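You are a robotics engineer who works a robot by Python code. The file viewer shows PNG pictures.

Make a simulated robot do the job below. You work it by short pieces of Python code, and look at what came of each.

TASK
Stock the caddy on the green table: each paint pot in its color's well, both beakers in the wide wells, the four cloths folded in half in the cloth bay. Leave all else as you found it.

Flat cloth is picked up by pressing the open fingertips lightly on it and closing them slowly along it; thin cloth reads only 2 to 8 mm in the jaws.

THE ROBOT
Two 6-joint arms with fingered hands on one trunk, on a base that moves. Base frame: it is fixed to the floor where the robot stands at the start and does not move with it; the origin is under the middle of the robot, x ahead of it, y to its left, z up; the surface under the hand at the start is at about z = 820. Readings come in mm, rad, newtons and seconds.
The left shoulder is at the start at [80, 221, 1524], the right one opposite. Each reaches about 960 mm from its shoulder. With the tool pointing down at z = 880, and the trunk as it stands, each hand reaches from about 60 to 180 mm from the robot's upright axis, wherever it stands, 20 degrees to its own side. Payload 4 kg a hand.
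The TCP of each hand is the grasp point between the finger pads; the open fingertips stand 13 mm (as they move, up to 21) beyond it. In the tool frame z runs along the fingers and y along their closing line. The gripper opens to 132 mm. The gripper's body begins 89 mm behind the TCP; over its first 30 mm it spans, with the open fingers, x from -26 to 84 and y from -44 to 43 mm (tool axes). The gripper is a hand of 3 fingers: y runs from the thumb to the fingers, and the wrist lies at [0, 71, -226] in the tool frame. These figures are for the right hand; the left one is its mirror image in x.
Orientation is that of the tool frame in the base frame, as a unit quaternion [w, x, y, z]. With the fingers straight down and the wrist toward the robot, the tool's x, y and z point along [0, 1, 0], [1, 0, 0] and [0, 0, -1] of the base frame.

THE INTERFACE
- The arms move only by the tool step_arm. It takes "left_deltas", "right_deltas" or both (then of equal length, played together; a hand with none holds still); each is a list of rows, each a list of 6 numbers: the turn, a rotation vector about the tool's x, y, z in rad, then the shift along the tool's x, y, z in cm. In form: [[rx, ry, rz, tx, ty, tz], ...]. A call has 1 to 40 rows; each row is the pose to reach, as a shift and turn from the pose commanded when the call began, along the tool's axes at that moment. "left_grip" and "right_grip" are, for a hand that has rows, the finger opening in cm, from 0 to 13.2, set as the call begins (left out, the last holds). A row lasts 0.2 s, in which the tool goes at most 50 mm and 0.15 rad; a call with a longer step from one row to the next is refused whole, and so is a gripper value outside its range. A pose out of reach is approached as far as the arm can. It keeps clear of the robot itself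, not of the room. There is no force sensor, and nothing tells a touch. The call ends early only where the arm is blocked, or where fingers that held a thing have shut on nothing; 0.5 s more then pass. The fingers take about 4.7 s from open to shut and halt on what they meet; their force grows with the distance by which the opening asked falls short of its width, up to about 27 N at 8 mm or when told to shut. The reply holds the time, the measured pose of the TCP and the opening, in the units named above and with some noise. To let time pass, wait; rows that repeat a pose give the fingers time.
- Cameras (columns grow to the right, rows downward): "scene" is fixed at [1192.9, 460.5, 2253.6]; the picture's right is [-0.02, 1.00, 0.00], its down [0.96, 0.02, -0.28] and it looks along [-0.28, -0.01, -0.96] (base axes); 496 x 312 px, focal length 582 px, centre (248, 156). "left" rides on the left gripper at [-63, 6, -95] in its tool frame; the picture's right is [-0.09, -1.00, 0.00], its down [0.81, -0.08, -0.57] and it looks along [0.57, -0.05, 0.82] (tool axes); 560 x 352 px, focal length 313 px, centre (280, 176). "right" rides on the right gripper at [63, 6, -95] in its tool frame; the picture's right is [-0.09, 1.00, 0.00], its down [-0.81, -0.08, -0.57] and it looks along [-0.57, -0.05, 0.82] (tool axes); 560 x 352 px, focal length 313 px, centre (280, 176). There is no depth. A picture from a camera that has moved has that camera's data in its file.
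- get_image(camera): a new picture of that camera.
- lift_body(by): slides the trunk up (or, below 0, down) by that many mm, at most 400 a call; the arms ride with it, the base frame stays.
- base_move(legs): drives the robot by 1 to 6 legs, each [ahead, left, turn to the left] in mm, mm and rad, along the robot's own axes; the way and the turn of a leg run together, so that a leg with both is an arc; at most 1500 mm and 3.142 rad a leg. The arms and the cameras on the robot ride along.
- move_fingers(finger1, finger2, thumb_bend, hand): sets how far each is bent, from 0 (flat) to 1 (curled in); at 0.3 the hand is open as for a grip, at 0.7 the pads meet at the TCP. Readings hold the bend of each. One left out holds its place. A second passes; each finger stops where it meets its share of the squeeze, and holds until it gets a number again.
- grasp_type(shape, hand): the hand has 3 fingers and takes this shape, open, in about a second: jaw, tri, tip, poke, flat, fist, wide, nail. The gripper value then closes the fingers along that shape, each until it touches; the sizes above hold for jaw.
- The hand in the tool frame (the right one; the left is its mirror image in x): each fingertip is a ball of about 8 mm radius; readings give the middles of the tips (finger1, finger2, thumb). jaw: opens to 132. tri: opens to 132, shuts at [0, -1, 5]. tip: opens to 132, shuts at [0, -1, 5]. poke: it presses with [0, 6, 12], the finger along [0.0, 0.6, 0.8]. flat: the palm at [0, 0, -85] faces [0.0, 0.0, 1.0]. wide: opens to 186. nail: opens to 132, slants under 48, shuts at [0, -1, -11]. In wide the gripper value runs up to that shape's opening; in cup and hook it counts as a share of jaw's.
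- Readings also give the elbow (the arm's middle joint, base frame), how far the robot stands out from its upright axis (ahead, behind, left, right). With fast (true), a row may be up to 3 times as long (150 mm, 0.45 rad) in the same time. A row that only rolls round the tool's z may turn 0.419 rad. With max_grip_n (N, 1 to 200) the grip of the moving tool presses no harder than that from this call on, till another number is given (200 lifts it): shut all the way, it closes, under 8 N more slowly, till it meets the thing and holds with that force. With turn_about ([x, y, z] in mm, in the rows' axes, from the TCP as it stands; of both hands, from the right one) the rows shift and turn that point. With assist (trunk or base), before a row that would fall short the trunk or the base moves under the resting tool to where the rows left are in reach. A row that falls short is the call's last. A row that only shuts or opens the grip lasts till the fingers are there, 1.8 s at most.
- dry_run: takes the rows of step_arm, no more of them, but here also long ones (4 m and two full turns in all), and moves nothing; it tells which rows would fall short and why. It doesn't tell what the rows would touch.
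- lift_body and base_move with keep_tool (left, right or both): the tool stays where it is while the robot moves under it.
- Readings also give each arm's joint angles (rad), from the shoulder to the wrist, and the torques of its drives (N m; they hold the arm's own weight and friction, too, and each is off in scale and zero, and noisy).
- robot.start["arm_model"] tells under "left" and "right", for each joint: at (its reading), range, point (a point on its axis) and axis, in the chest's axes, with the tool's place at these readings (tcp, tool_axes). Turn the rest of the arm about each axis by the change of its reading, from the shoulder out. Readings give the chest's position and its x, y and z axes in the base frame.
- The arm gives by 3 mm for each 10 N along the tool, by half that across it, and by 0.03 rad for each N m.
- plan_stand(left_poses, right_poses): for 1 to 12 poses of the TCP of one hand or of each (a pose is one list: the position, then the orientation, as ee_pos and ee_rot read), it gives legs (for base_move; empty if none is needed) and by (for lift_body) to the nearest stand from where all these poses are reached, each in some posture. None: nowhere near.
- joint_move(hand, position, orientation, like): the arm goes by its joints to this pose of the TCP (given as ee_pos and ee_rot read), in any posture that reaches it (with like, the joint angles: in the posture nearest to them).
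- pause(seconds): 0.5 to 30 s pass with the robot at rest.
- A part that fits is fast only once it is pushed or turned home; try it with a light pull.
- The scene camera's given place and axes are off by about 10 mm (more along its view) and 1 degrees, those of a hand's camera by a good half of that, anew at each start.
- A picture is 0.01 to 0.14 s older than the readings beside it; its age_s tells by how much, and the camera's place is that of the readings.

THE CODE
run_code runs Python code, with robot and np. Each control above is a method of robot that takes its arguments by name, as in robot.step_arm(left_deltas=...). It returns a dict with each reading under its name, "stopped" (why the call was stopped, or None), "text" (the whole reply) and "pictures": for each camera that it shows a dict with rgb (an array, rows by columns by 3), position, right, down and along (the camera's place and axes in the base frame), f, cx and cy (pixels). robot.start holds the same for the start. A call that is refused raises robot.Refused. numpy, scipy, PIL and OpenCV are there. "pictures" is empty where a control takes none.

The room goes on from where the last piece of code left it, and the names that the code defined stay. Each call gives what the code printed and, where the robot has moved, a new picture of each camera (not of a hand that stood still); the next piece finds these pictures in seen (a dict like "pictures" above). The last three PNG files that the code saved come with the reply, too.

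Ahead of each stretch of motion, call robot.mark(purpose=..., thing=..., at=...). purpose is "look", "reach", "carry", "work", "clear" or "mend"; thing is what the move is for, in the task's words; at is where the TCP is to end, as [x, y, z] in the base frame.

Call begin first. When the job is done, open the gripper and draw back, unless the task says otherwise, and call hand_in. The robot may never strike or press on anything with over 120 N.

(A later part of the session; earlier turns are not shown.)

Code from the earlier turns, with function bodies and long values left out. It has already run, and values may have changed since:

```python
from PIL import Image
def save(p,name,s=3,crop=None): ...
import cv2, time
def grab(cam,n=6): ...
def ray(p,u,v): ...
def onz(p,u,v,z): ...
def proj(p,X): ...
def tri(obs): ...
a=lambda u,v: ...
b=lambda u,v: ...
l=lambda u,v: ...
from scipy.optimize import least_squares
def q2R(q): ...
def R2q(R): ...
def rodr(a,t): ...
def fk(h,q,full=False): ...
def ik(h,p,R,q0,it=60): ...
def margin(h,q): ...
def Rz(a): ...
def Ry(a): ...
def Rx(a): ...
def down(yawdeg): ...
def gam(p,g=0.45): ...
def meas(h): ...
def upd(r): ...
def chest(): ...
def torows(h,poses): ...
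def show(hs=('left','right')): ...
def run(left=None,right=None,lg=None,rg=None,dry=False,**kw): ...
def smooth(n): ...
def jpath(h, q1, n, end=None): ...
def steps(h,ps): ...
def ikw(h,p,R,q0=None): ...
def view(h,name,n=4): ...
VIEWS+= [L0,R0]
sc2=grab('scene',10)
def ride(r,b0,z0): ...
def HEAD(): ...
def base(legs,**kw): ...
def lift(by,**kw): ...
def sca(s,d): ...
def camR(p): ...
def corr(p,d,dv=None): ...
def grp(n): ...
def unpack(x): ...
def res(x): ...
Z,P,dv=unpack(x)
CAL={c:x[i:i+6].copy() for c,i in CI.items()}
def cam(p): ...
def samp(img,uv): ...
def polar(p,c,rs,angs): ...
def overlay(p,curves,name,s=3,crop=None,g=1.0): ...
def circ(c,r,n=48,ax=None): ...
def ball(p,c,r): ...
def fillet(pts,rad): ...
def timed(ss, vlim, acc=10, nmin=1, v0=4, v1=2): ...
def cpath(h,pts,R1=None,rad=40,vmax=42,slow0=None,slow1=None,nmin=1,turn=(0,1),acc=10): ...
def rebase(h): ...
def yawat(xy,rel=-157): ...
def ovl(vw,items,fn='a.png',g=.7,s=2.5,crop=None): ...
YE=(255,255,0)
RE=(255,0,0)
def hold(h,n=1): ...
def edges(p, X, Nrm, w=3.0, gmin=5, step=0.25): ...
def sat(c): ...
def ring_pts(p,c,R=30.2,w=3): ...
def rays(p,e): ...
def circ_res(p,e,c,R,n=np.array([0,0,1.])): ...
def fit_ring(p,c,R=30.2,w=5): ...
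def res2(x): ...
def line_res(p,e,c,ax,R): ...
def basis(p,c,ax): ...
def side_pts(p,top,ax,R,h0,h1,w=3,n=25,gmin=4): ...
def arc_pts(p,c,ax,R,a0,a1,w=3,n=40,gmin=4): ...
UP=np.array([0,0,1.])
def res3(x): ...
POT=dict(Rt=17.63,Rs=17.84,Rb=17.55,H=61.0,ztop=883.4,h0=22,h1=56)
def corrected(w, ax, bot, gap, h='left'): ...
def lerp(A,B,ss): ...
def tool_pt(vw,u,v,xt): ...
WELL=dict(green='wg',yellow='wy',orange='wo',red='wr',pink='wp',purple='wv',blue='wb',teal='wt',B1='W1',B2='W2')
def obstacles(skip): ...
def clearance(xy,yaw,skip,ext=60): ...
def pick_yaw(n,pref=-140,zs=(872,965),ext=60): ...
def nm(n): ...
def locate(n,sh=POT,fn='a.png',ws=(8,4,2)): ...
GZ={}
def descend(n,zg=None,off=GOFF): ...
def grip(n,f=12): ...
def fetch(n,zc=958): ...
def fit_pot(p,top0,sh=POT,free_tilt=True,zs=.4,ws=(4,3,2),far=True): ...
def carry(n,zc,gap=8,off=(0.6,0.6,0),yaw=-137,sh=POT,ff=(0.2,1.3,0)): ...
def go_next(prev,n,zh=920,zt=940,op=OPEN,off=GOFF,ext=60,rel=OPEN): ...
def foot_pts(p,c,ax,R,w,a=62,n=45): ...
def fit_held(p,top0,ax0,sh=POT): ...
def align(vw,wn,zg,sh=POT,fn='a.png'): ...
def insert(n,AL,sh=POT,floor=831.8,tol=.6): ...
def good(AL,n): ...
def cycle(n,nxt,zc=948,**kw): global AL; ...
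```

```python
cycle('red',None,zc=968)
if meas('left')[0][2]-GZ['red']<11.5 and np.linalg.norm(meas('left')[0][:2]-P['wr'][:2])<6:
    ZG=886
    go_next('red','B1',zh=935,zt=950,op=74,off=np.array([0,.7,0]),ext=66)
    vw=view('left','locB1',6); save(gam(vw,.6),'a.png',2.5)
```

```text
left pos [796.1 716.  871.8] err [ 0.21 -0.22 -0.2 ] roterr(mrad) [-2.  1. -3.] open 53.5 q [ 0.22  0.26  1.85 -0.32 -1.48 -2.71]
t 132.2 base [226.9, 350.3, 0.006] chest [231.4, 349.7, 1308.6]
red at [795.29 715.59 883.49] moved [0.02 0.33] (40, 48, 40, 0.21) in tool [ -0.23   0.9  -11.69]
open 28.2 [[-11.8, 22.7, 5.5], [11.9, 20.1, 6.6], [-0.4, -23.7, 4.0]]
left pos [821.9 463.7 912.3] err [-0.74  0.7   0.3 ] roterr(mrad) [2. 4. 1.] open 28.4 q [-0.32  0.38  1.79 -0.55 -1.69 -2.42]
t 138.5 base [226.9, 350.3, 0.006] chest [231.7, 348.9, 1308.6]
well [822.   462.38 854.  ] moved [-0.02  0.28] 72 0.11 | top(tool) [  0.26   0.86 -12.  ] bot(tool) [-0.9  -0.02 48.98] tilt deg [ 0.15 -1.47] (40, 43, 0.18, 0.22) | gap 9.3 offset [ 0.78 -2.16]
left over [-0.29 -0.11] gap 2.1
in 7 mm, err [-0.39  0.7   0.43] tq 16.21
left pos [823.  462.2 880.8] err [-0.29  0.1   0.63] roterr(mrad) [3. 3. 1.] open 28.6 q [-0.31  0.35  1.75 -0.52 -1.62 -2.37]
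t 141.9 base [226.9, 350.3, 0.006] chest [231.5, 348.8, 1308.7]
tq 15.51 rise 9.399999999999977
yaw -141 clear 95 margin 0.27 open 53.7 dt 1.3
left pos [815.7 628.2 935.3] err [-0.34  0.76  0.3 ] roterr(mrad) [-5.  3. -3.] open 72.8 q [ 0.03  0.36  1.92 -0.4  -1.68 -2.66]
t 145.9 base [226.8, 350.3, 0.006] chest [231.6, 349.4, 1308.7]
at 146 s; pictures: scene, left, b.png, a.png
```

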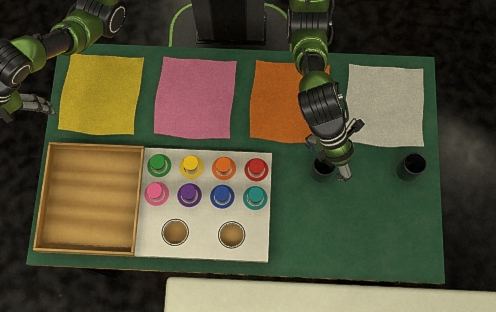

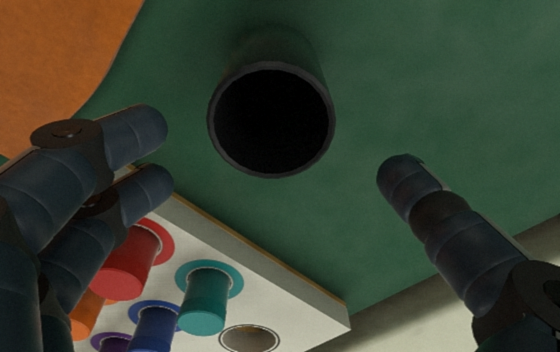

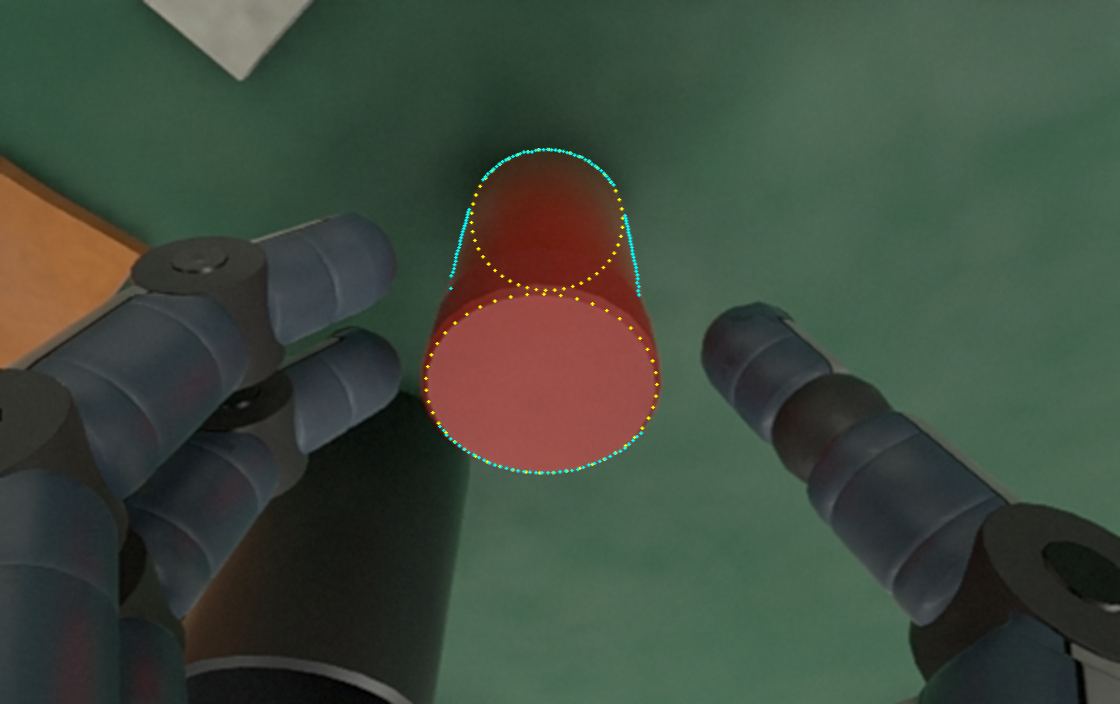

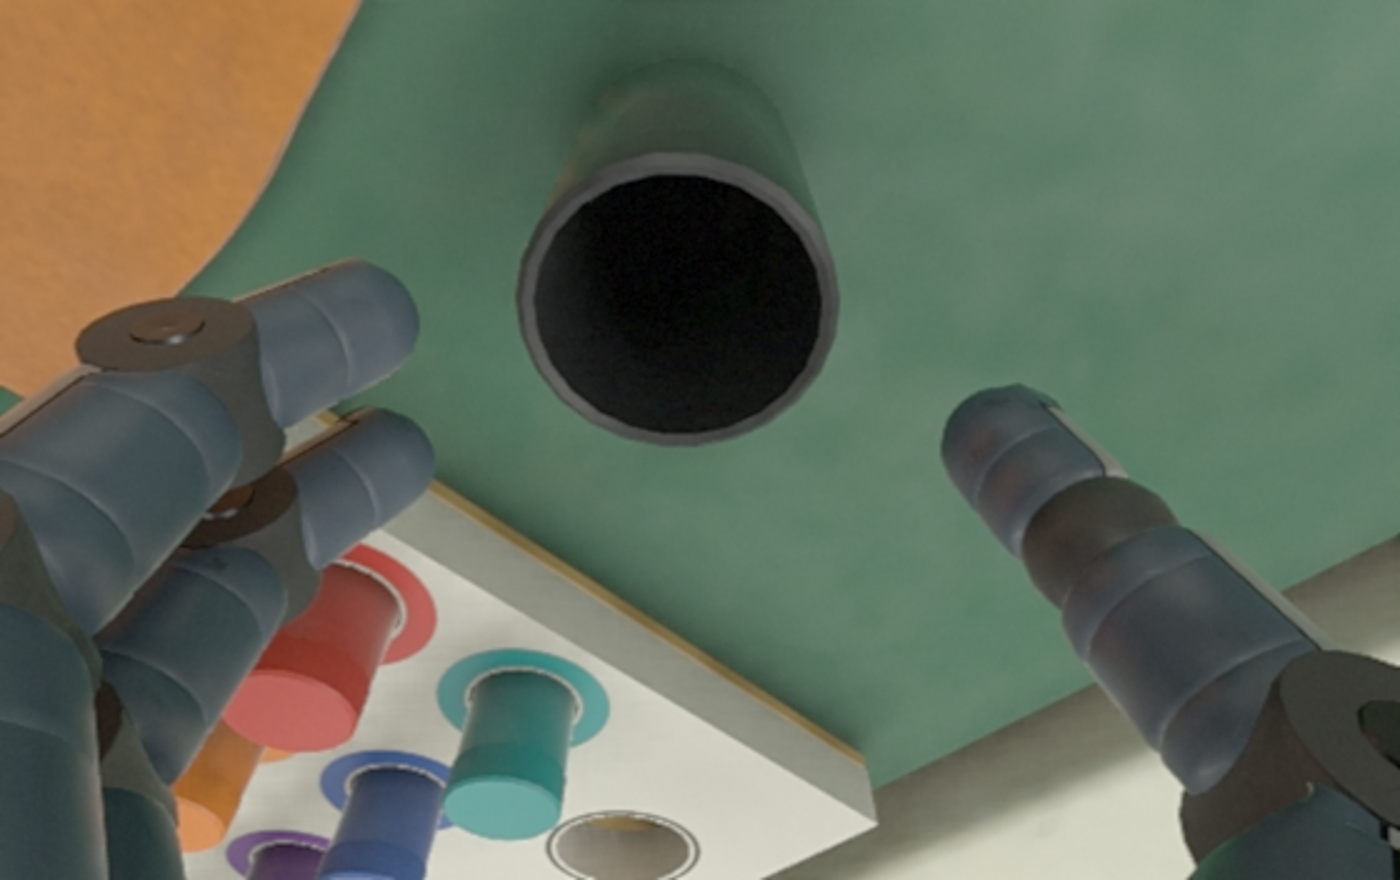

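```python
V={p['name']:p for p in VIEWS}
bv=['locB1']+[k for k in V if k.startswith('loc_red')]+['L6','L0']
xb=np.array([815.5,626,900.5,27,27,822,27])
for w_ in (5,3,2):
    c=xb[:3]; BO=[]
    for v in bv:
        p=cam(V[v]); BO.append((p,arc_pts(p,c,UP,xb[3],115,245,w_),side_pts(p,c,UP,xb[4],8,70,w_,gmin=2),arc_pts(p,np.r_[c[:2],xb[5]],UP,xb[6],-55,55,w_,gmin=1.5)))
    def rb(x):
        r=[]
        for p,a_,s_,b_ in BO:
            if len(a_): r.append(circ_res(p,a_,x[:3],x[3]))
            if len(s_): r.append(line_res(p,s_,x[:3]-[0,0,40],UP,x[4]))
            if len(b_): r.append(circ_res(p,b_,np.r_[x[:2],x[5]],x[6]))
        return np.concatenate(r)
    f=least_squares(rb,xb,loss='cauchy',f_scale=.4); xb=f.x; print(xb,np.median(np.abs(f.fun)),[(len(o[1]),len(o[2]),len(o[3])) for o in BO])
P['B1']=xb[:3].copy()
# wide wells: the printed dark ring's outer edge
def wide_pts(p,c,R,w):
    X=circ(c,R,120); e,ci,co,ok=edges(p,X,(X-c)/R,w); return e[ok&(co.mean(1)>ci.mean(1)+10)&(co.mean(1)>105)&(sat(co)<.25)]
for v,n in [('hov_pink','W1'),('L10','wp'),('L4','W2'),('L4','W1'),('hov_teal','W2'),('L5','W2')]:
    rs=np.arange(15,40,.2); I=polar(cam(V[v]),P[n],rs,np.radians(np.arange(0,360,4))).mean(2); G=np.median(np.gradient(I,axis=1),0)
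    print(v,n,[(round(float(rs[i]),1),round(float(G[i]),1)) for i in range(1,len(rs)-1) if abs(G[i])>abs(G[i-1]) and abs(G[i])>=abs(G[i+1]) and abs(G[i])>1.5])
ovl(V['locB1'],[(xb[:3],xb[3],YE),(np.r_[xb[:2],xb[5]],xb[6],YE),(P['W2'],29.3,RE)],g=.6)
```

```text
[814.6  626.97 900.7   26.9   27.61 820.39  24.86] 0.3366362242338491 [(40, 46, 39), (34, 42, 40), (0, 41, 28), (0, 0, 0), (2, 40, 40)]
[814.46 627.02 900.73  27.01  27.67 819.68  24.08] 0.18891270541921878 [(40, 45, 16), (16, 38, 40), (0, 34, 29), (0, 0, 0), (0, 39, 40)]
[814.44 627.04 900.72  27.02  27.67 819.48  23.87] 0.2003811047162038 [(40, 46, 24), (36, 34, 39), (0, 33, 23), (0, 0, 0), (0, 39, 40)]
hov_pink W1 [(28.6, 14.1), (30.4, -17.0), (33.2, 17.0)]
L10 wp [(18.6, 17.8), (19.0, 19.4), (20.0, -5.6), (20.6, -5.4), (30.4, 6.1)]
L4 W2 [(28.4, 8.6), (30.6, -11.2), (33.0, 12.0)]
L4 W1 [(28.2, 5.5), (30.8, -4.9), (33.2, 7.6)]
hov_teal W2 [(28.6, 9.0), (31.0, -12.1), (33.2, 11.8)]
L5 W2 [(28.8, 8.3), (30.8, -13.2), (33.0, 14.3)]
at 146 s; pictures: a.png
```

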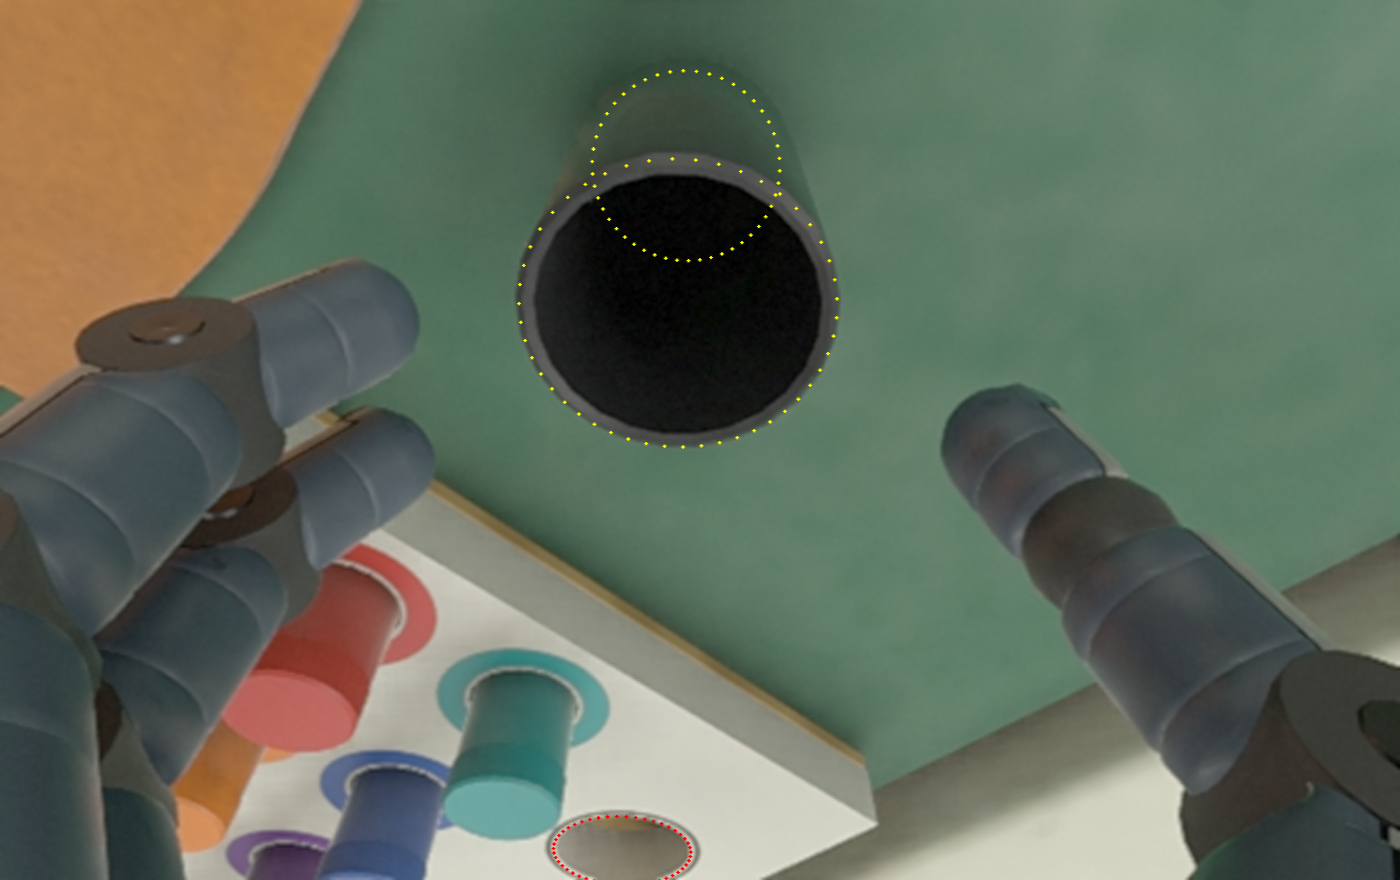

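```python
BK=dict(Rt=27.02,Rs=27.6,Rb=27.2,H=78.5,ztop=900.7,h0=8,h1=70)
_ring=ring_pts
def fit_ring(p,c,R=30.2,w=5):
    c=np.array(c,float); wide=c[0]>950
    if wide: R=33.15
    for w_ in (w,2):
        e=wide_pts(p,c,R,min(w_,3)) if wide else ring_pts(p,c,R,w_)
        f=least_squares(lambda x:circ_res(p,e,np.r_[x,c[2]],R),c[:2],loss='cauchy',f_scale=.4); c=np.r_[f.x,c[2]]
    return c,len(e),np.median(np.abs(f.fun))
for n,vs_ in [('W1',['hov_pink','in_pink','hov_purple']),('W2',['hov_teal','hov_blue','L5','L4'])]:
    rr=[fit_ring(corr(V[v],CAL['left']),P[n]) for v in vs_]; print(n,[(r_[0][:2],r_[1]) for r_ in rr]); P[n]=np.median([r_[0] for r_ in rr],0)
def rimfit(n,fn='b.png'):
    vw=view('left','loc_%s_%d'%(n,len(VIEWS)),4); p=corr(vw,CAL['left']); c=P[n].copy()
    for w_ in (7,3,2):
        A=arc_pts(p,c,UP,24.2,0,356,w_,90,gmin=4)
        f=least_squares(lambda x:circ_res(p,A,np.r_[x[:2],900.7],x[2]),np.r_[c[:2],24.2],loss='cauchy',f_scale=.5); c=np.r_[f.x[:2],900.7]
    tp,tR=vw['tool']; print(n,'at',c,'r',round(f.x[2],2),'moved',(c-P[n])[:2],len(A),np.median(np.abs(f.fun)).round(2),'in tool',tR.T@(c-tp))
    overlay(p,[(circ(c,27),YE),(circ(np.r_[c[:2],822.2],27.2),YE),(A,(0,255,255))],fn,2.5,g=.6)
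    return c,np.median(np.abs(f.fun))<.6 and np.linalg.norm((c-P[n])[:2])<5
BOFF=np.array([.2,.7,0])
descend('B1',off=BOFF)
c,ok=rimfit('B1'); tp,tR=meas('left')
if ok and np.linalg.norm((tR.T@(c-tp)-BOFF)[:2])<3:
    op=grip('B1')
    if 46<op<56:
        carry('B1',972,gap=12,off=(0,.3,0),yaw=-160,sh=BK,ff=(.3,.4,0)); vw=view('left','hov_B1',8); save(gam(vw,.7),'a.png',4,(120,0,460,300))
```

```text
W1 [(array([985.03, 270.13]), 103), (array([984.81, 270.01]), 89), (array([985.09, 270.51]), 51)]
W2 [(array([986.55, 407.29]), 93), (array([986.4, 407.1]), 66), (array([986.03, 407.54]), 74), (array([986.33, 406.97]), 119)]
left pos [814.9 627.6 886.1] err [ 0.05 -0.03  0.1 ] roterr(mrad) [-5.  3. -1.] open 72.8 q [ 0.02  0.29  1.85 -0.39 -1.56 -2.61]
t 147.4 base [226.9, 350.3, 0.006] chest [231.5, 349.4, 1308.7]
B1 at [813.91 627.31 900.7 ] r 24.27 moved [-0.53  0.27] 90 0.16 in tool [ -0.36   1.03 -14.6 ]
open 48.4 [[-11.4, 32.7, 5.0], [12.4, 32.7, 5.3], [-0.6, -32.3, 4.8]]
left pos [986.3 269.5 928.8] err [ 0.69 -1.13 -0.6 ] roterr(mrad) [ 3.  0. -5.] open 48.2 q [-0.5   1.06  0.61 -0.54 -1.21 -2.24]
t 153.4 base [226.8, 350.3, 0.004] chest [232.5, 348.1, 1308.6]
at 153 s; pictures: scene, left, b.png, a.png
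```

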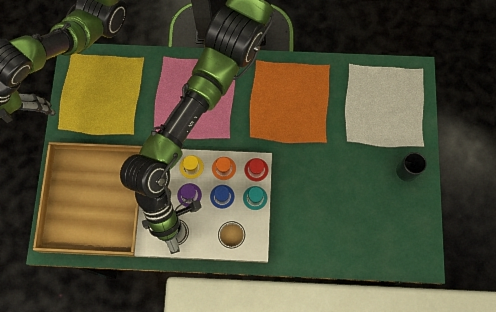

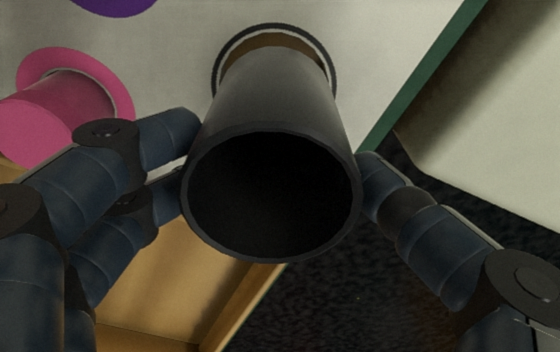

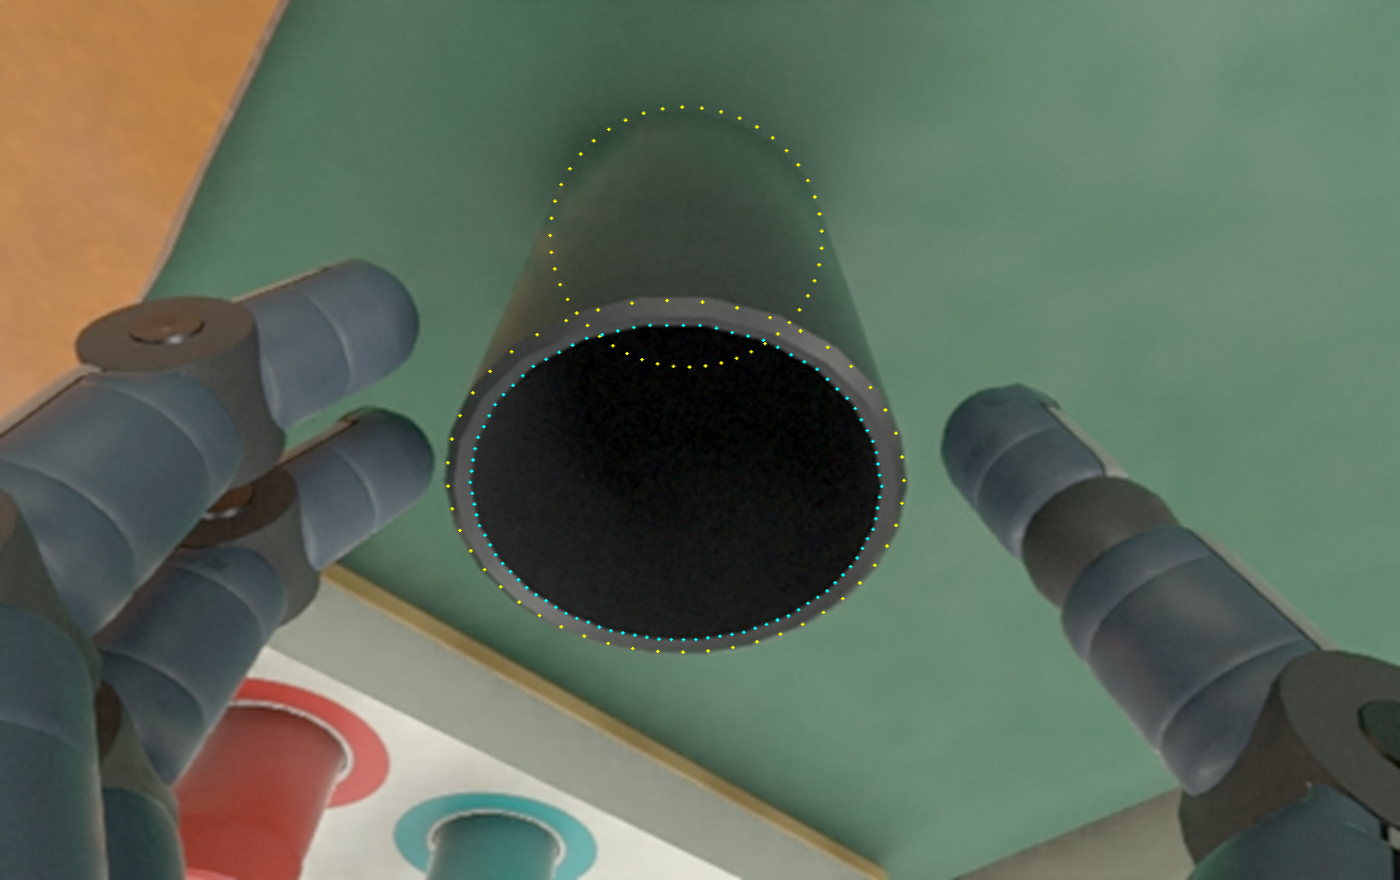

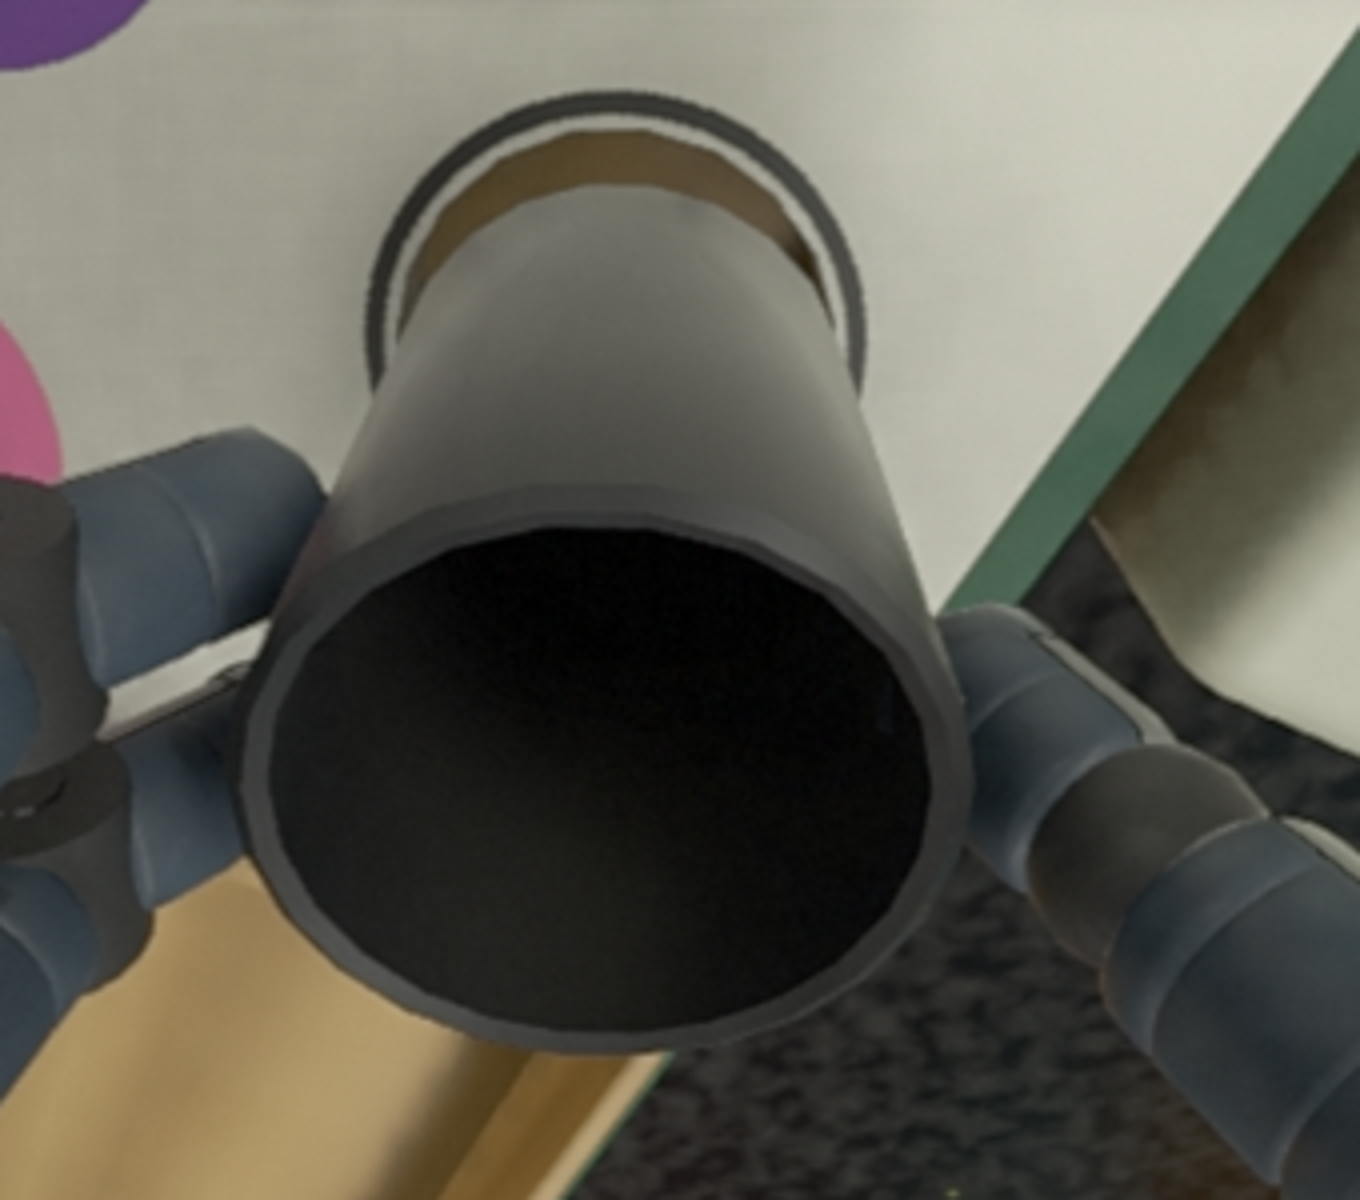

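```python
def align_b(vw,n,fn='a.png'):
    p=corr(vw,CAL['left']); tp,tR=vw['tool']; w,ne,me=fit_ring(p,P[WELL[n]])
    top0=tp+tR@[0,.8,GZ[n]-900.7]; x=np.r_[top0,-tR[:2,2],27.2,27.6]
    for w_ in (6,3,2):
        ax=np.r_[x[3:5],1]; ax/=np.linalg.norm(ax); c=x[:3]
        A=arc_pts(p,c,ax,24.27,0,356,w_,80); B=foot_pts(p,c-ax*78.5,ax,x[5],w_); Sd=side_pts(p,c,ax,27.6,30,62,min(w_,3),gmin=2.5)
        def rs_(x):
            ax=np.r_[x[3:5],1]; ax/=np.linalg.norm(ax); c=x[:3]
            return np.r_[circ_res(p,A,c,24.27,ax),circ_res(p,B,c-ax*78.5,x[5],ax),line_res(p,Sd,c-ax*45,ax,x[6])]
        f=least_squares(lambda x:np.r_[rs_(x),[(x[2]-top0[2])]*10,[(x[5]-27.3)*.7]*6,[(x[6]-27.6)]*10],x,loss='cauchy',f_scale=.5,x_scale=[1,1,1,.02,.02,1,1]); x=f.x
    ax=np.r_[x[3:5],1]; ax/=np.linalg.norm(ax); top=x[:3]; bot=top-ax*78.5
    print('well',w,'moved',(w-P[WELL[n]])[:2],ne,round(me,2),'| top(tool)',tR.T@(top-tp),'bot(tool)',tR.T@(bot-tp),'tilt',np.degrees(ax[:2]),'Rb,Rs',x[5:],len(A),len(B),len(Sd),np.median(np.abs(rs_(x))).round(2),'| gap',round(bot[2]-854,1),'offset',(w-bot)[:2])
    overlay(p,[(circ(w,33.15),RE),(circ(w,28.7),RE),(circ(top,24.27),YE),(circ(bot,x[5]),YE)]+[(e,(0,255,255)) for e in (A,B,Sd)],fn,3.5,crop=(130,0,450,290),g=.75)
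    return w,top,ax,bot
AL=align_b(VIEWS[-1],'B1')
```

```text
well [985.05 270.28 853.98] moved [0.02 0.16] 54 0.11 | top(tool) [ -0.24   0.98 -15.26] bot(tool) [ 0.51 -0.06 63.23] tilt [-0.87  0.1 ] Rb,Rs [27.17 27.62] 80 45 43 0.23 | gap 11.6 offset [-1.45  1.07]
at 153 s; pictures: a.png
```

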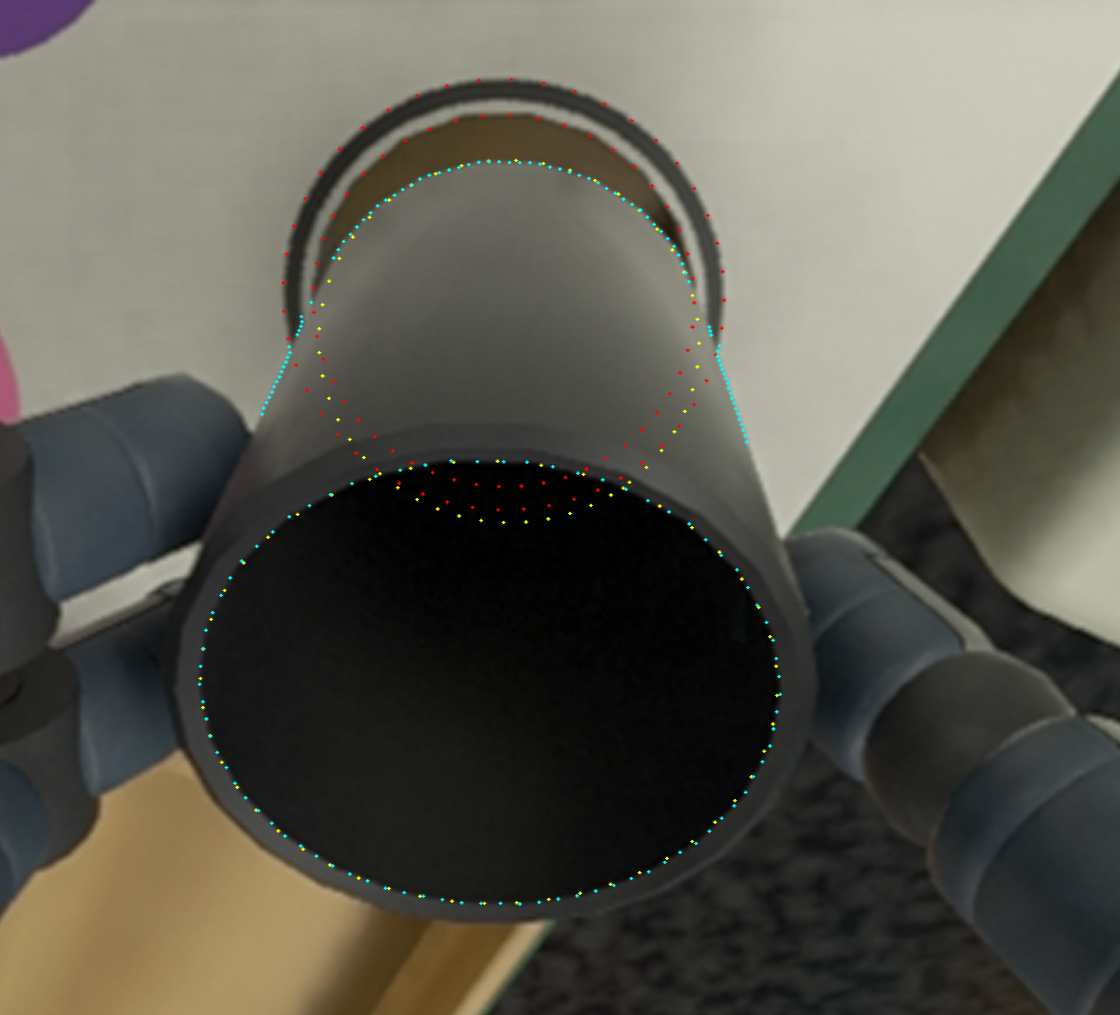

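```python
if insert('B1',AL,sh=BK,floor=831.6):
    go_next('B1','B2',zh=935,zt=958,op=74,off=BOFF,ext=66,rel=74)
    c,ok=rimfit('B2','a.png'); print(ok)
    if ok: P['B2']=c
```

```text
left over [ 1.04 -0.63] gap 3.6
in 7 mm, err [-0.06 -0.29  0.85] tq 27.85
left pos [986.4 270.4 895. ] err [ 0.44 -0.69  1.35] roterr(mrad) [ 3.  1. -5.] open 48.2 q [-0.49  1.12  0.4  -0.56 -1.09 -2.16]
t 157.2 base [226.8, 350.3, 0.006] chest [232.1, 348.1, 1308.7]
tq 26.01 rise 9.399999999999977
yaw -126 clear 299 margin 0.24 open 70.6 dt 1.0
left pos [805.8 846.1 934.9] err [ 0.55 -0.58 -0.1 ] roterr(mrad) [-1.  3. -6.] open 73.0 q [ 0.44  0.47  1.72 -0.3  -1.56 -2.75]
t 163.7 base [226.8, 350.3, 0.006] chest [231.7, 350.1, 1308.6]
B2 at [803.87 844.85 900.7 ] r 24.41 moved [-1.13 -0.15] 90 0.12 in tool [-0.77  2.06 34.21]
True
at 164 s; pictures: scene, left, a.png
```

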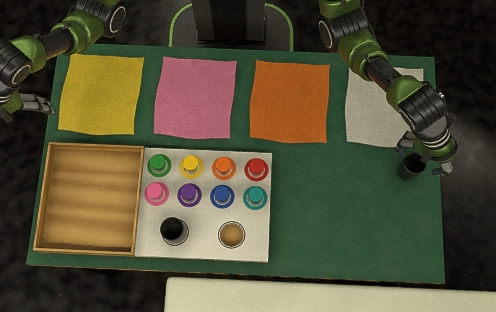

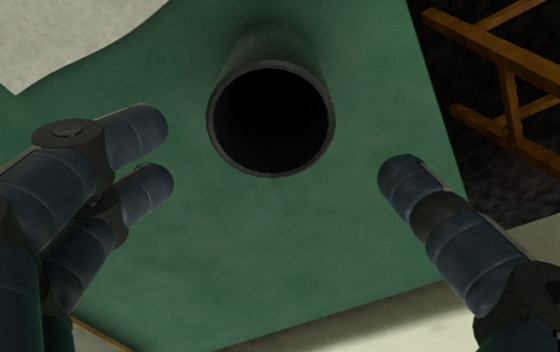

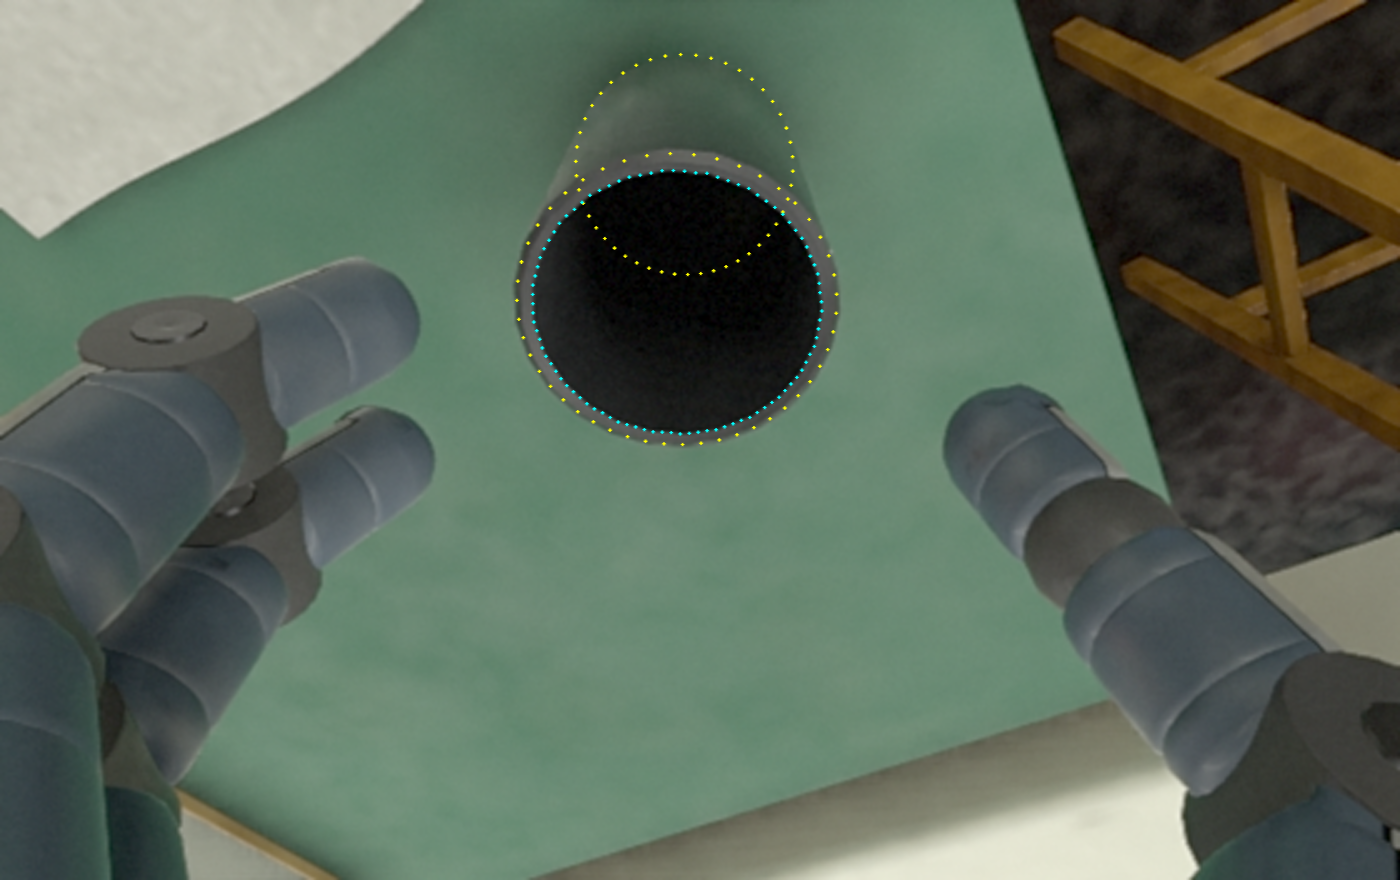

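```python
descend('B2',off=BOFF)
c,ok=rimfit('B2'); tp,tR=meas('left')
if ok and np.linalg.norm((tR.T@(c-tp)-BOFF)[:2])<3:
    op=grip('B2')
    if 46<op<56:
        carry('B2',966,gap=11,off=(0,.3,0),yaw=-148,sh=BK,ff=(.2,.6,0)); vw=view('left','hov_B2',8); AL=align_b(vw,'B2')
        if good(AL,'B2'): print(insert('B2',AL,sh=BK,floor=831.6))
```

```text
left pos [803.7 845.9 885.9] err [-0.42  0.36 -0.1 ] roterr(mrad) [-1.  3. -6.] open 73.0 q [ 0.44  0.41  1.67 -0.31 -1.45 -2.72]
t 165.2 base [226.9, 350.3, 0.006] chest [231.6, 350.1, 1308.6]
B2 at [803.04 845.61 900.7 ] r 24.24 moved [-0.83  0.75] 90 0.17 in tool [ -0.38   0.66 -14.8 ]
open 48.0 [[-11.9, 31.8, 4.8], [12.5, 32.6, 5.1], [0.7, -31.9, 4.3]]
left pos [986.6 406.2 928.5] err [-0.22 -1.75  0.  ] roterr(mrad) [1. 2. 0.] open 47.7 q [-0.32  0.86  1.   -0.53 -1.4  -2.3 ]
t 171.7 base [226.9, 350.3, 0.004] chest [232.5, 348.6, 1308.6]
well [986.6  407.36 853.98] moved [0.23 0.17] 47 0.09 | top(tool) [  0.04   0.56 -15.08] bot(tool) [ 0.78 -0.2  63.41] tilt [-0.66  0.11] Rb,Rs [27.12 27.63] 80 45 44 0.24 | gap 11.1 offset [-0.48  1.66]
left over [-0.38 -1.48] gap 3.1
in 7 mm, err [-0.27 -0.4   0.47] tq 24.86
left pos [986.3 407.8 895.3] err [-0.47 -0.5   1.57] roterr(mrad) [ 1. -2.  0.] open 47.7 q [-0.32  0.85  0.92 -0.53 -1.33 -2.26]
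t 175.1 base [226.9, 350.3, 0.006] chest [232.1, 348.7, 1308.7]
tq 23.76 rise 9.599999999999909
True
at 175 s; pictures: scene, left, b.png, a.png
```

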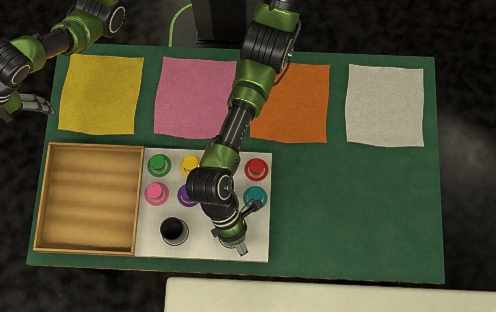

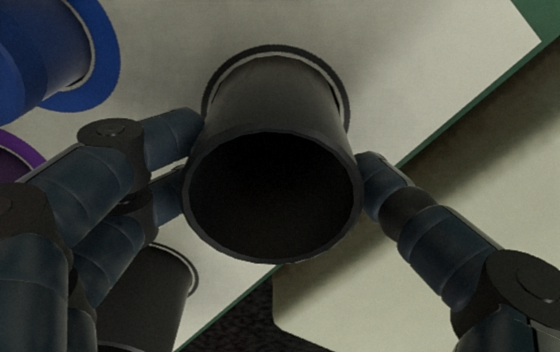

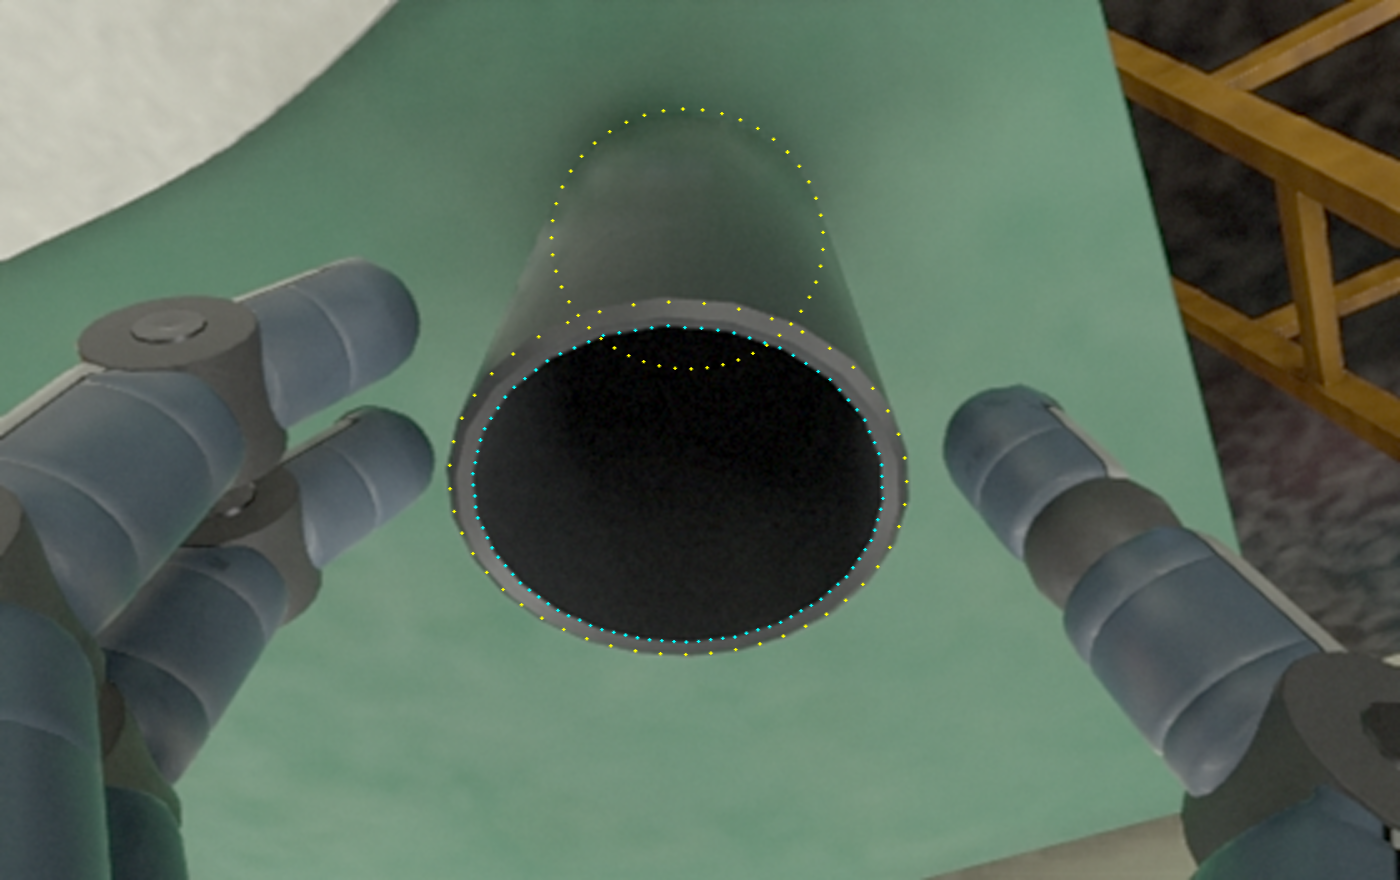

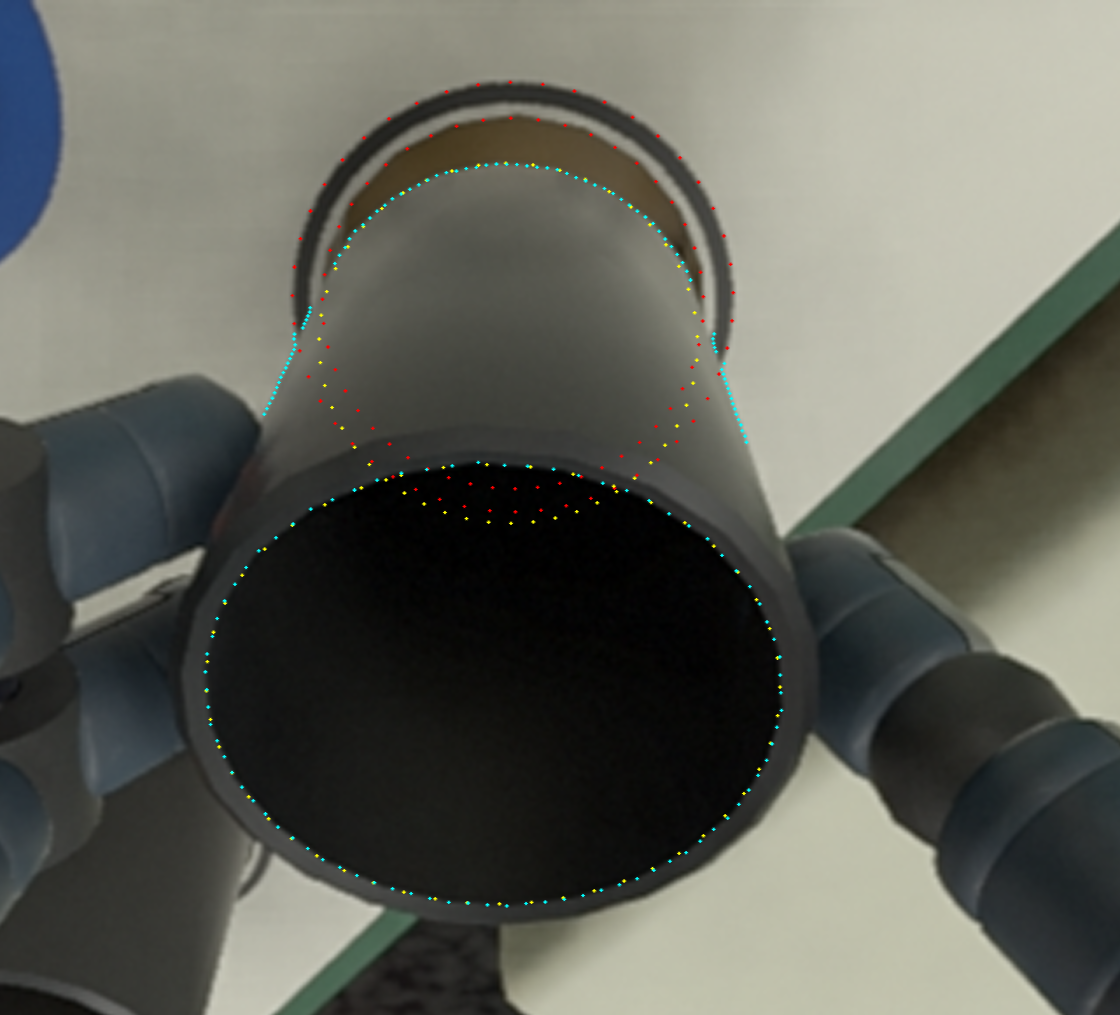

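```python
V={p['name']:p for p in VIEWS}
def rect(p,x0,x1,y0,y1,z,s=2):
    # top view: rows = x, columns = y
    xs=np.arange(x0,x1,1/s)+.5/s; ys=np.arange(y0,y1,1/s)+.5/s
    X=np.stack(np.broadcast_arrays(xs[:,None],ys[None,:],z),-1).astype(float); return samp(p['rgb'],proj(p,X))
def scene(n=8):
    p=grab('scene',n); p.update(name='Sx',hand='scene'); return cam(p)
def cloth_mask(I,n):
    hsv=cv2.cvtColor(np.clip(I,0,255).astype(np.uint8),cv2.COLOR_RGB2HSV).astype(int); H,S_,Vv=hsv[...,0],hsv[...,1],hsv[...,2]
    m=dict(yellow=(H>19)&(H<33)&(S_>170)&(I[...,0]>115),pink=((H>160)|(H<4))&(I[...,0]>105),orange=(H>6)&(H<19)&(S_>175)&(I[...,0]>110),white=(S_<80)&(I[...,0]>110))[n]
    m=cv2.morphologyEx(m.astype(np.uint8),cv2.MORPH_OPEN,np.ones((5,5),np.uint8)); k,lab,st,_=cv2.connectedComponentsWithStats(m)
    return lab==1+st[1:,4].argmax()
CY=dict(yellow=45,pink=296,orange=545,white=795); CL={}
def outline(ps,n):
    y0=CY[n]-125; I=rect(ps,480,765,y0,y0+250,825); m=cloth_mask(I,n); xs=480+(np.arange(m.shape[0])+.5)/2; ys=y0+(np.arange(m.shape[1])+.5)/2
    cx,cy=xs@m.sum(1)/m.sum(),ys@m.sum(0)/m.sum()
    row=m[np.abs(xs-cx)<25].mean(0)>.5; e=[]
    for dy in (-90,-70,-35,0,35,70,90):
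        col=m[:,np.abs(ys-cy-dy)<3].mean(1)>.5; e.append((xs[col].min(),xs[col].max()))
    e=np.array(e); print(n,'centre %.1f %.1f area %.0f'%(cx,cy,m.sum()/4),'y span at middle',ys[row].min(),ys[row].max(),'\n   near',e[:,0],'\n   far ',e[:,1],'\n   mid ',e.mean(1))
    CL[n]=dict(c=np.array([cx,cy]),e=e,ys=(ys[row].min(),ys[row].max()))
sc2['name']='S'; ps=cam(sc2)
for n in CY: outline(ps if n!='yellow' else cam(dict(grab('scene',8),hand='scene',name='x')),n)
I=rect(ps,460,1080,-110,950,825,1.4); Image.fromarray(I.astype(np.uint8)).save('a.png')
for v,pts,z in [('R4',[(545,668),(873,778)],830),('R3',[(580,402),(826,512),(1063,265)],830),('L2',[(655,428),(940,545)],830),('L1',[(685,300),(975,465)],830)]:
    print(v,[onz(cam(V[v]),u/2.5,w_/2.5,z)[:2] for u,w_ in pts])
print('leg',[onz(cam(V['R1']),u/2.8,w_/2.8,0)[:2] for u,w_ in [(962,50),(975,37),(990,42)]])
```

```text
yellow centre 620.8 43.7 area 41294 y span at middle -56.25 141.25 
   near [541.25 511.75 513.25 514.25 515.75 517.75 516.75] 
   far  [720.25 722.25 728.25 731.25 729.25 726.75 726.75] 
   mid  [630.75 617.   620.75 622.75 622.5  622.25 621.75]
pink centre 623.2 293.8 area 44069 y span at middle 190.25 393.75 
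   near [509.25 510.75 513.25 512.25 513.75 516.25 515.25] 
   far  [726.25 728.75 733.75 737.25 735.25 733.75 732.75] 
   mid  [617.75 619.75 623.5  624.75 624.5  625.   624.  ]
orange centre 625.5 543.6 area 42190 y span at middle 441.75 641.75 
   near [530.75 514.75 517.75 517.75 519.25 520.75 520.25] 
   far  [726.75 729.25 733.75 737.25 735.25 732.75 733.25] 
   mid  [628.75 622.   625.75 627.5  627.25 626.75 626.75]
white centre 627.7 793.8 area 44242 y span at middle 689.75 894.25 
   near [512.25 514.75 517.25 517.75 518.75 521.25 520.75] 
   far  [731.25 733.25 738.25 742.25 739.75 737.25 737.75] 
   mid  [621.75 624.   627.75 630.   629.25 629.25 629.25]
R4 [array([1022.6 ,  -37.99]), array([1032.93,  170.77])]
R3 [array([1020.57,  -45.7 ]), array([1026.89,  167.61]), array([780.12, 173.25])]
L2 [array([787.69, -55.  ]), array([1047.38,  -64.53])]
L1 [array([1021.52,  -51.95]), array([1029.01,  168.69])]
leg [array([512.02, -88.05]), array([498.85, -74.89]), array([504.01, -57.3 ])]
at 175 s; pictures: a.png
```

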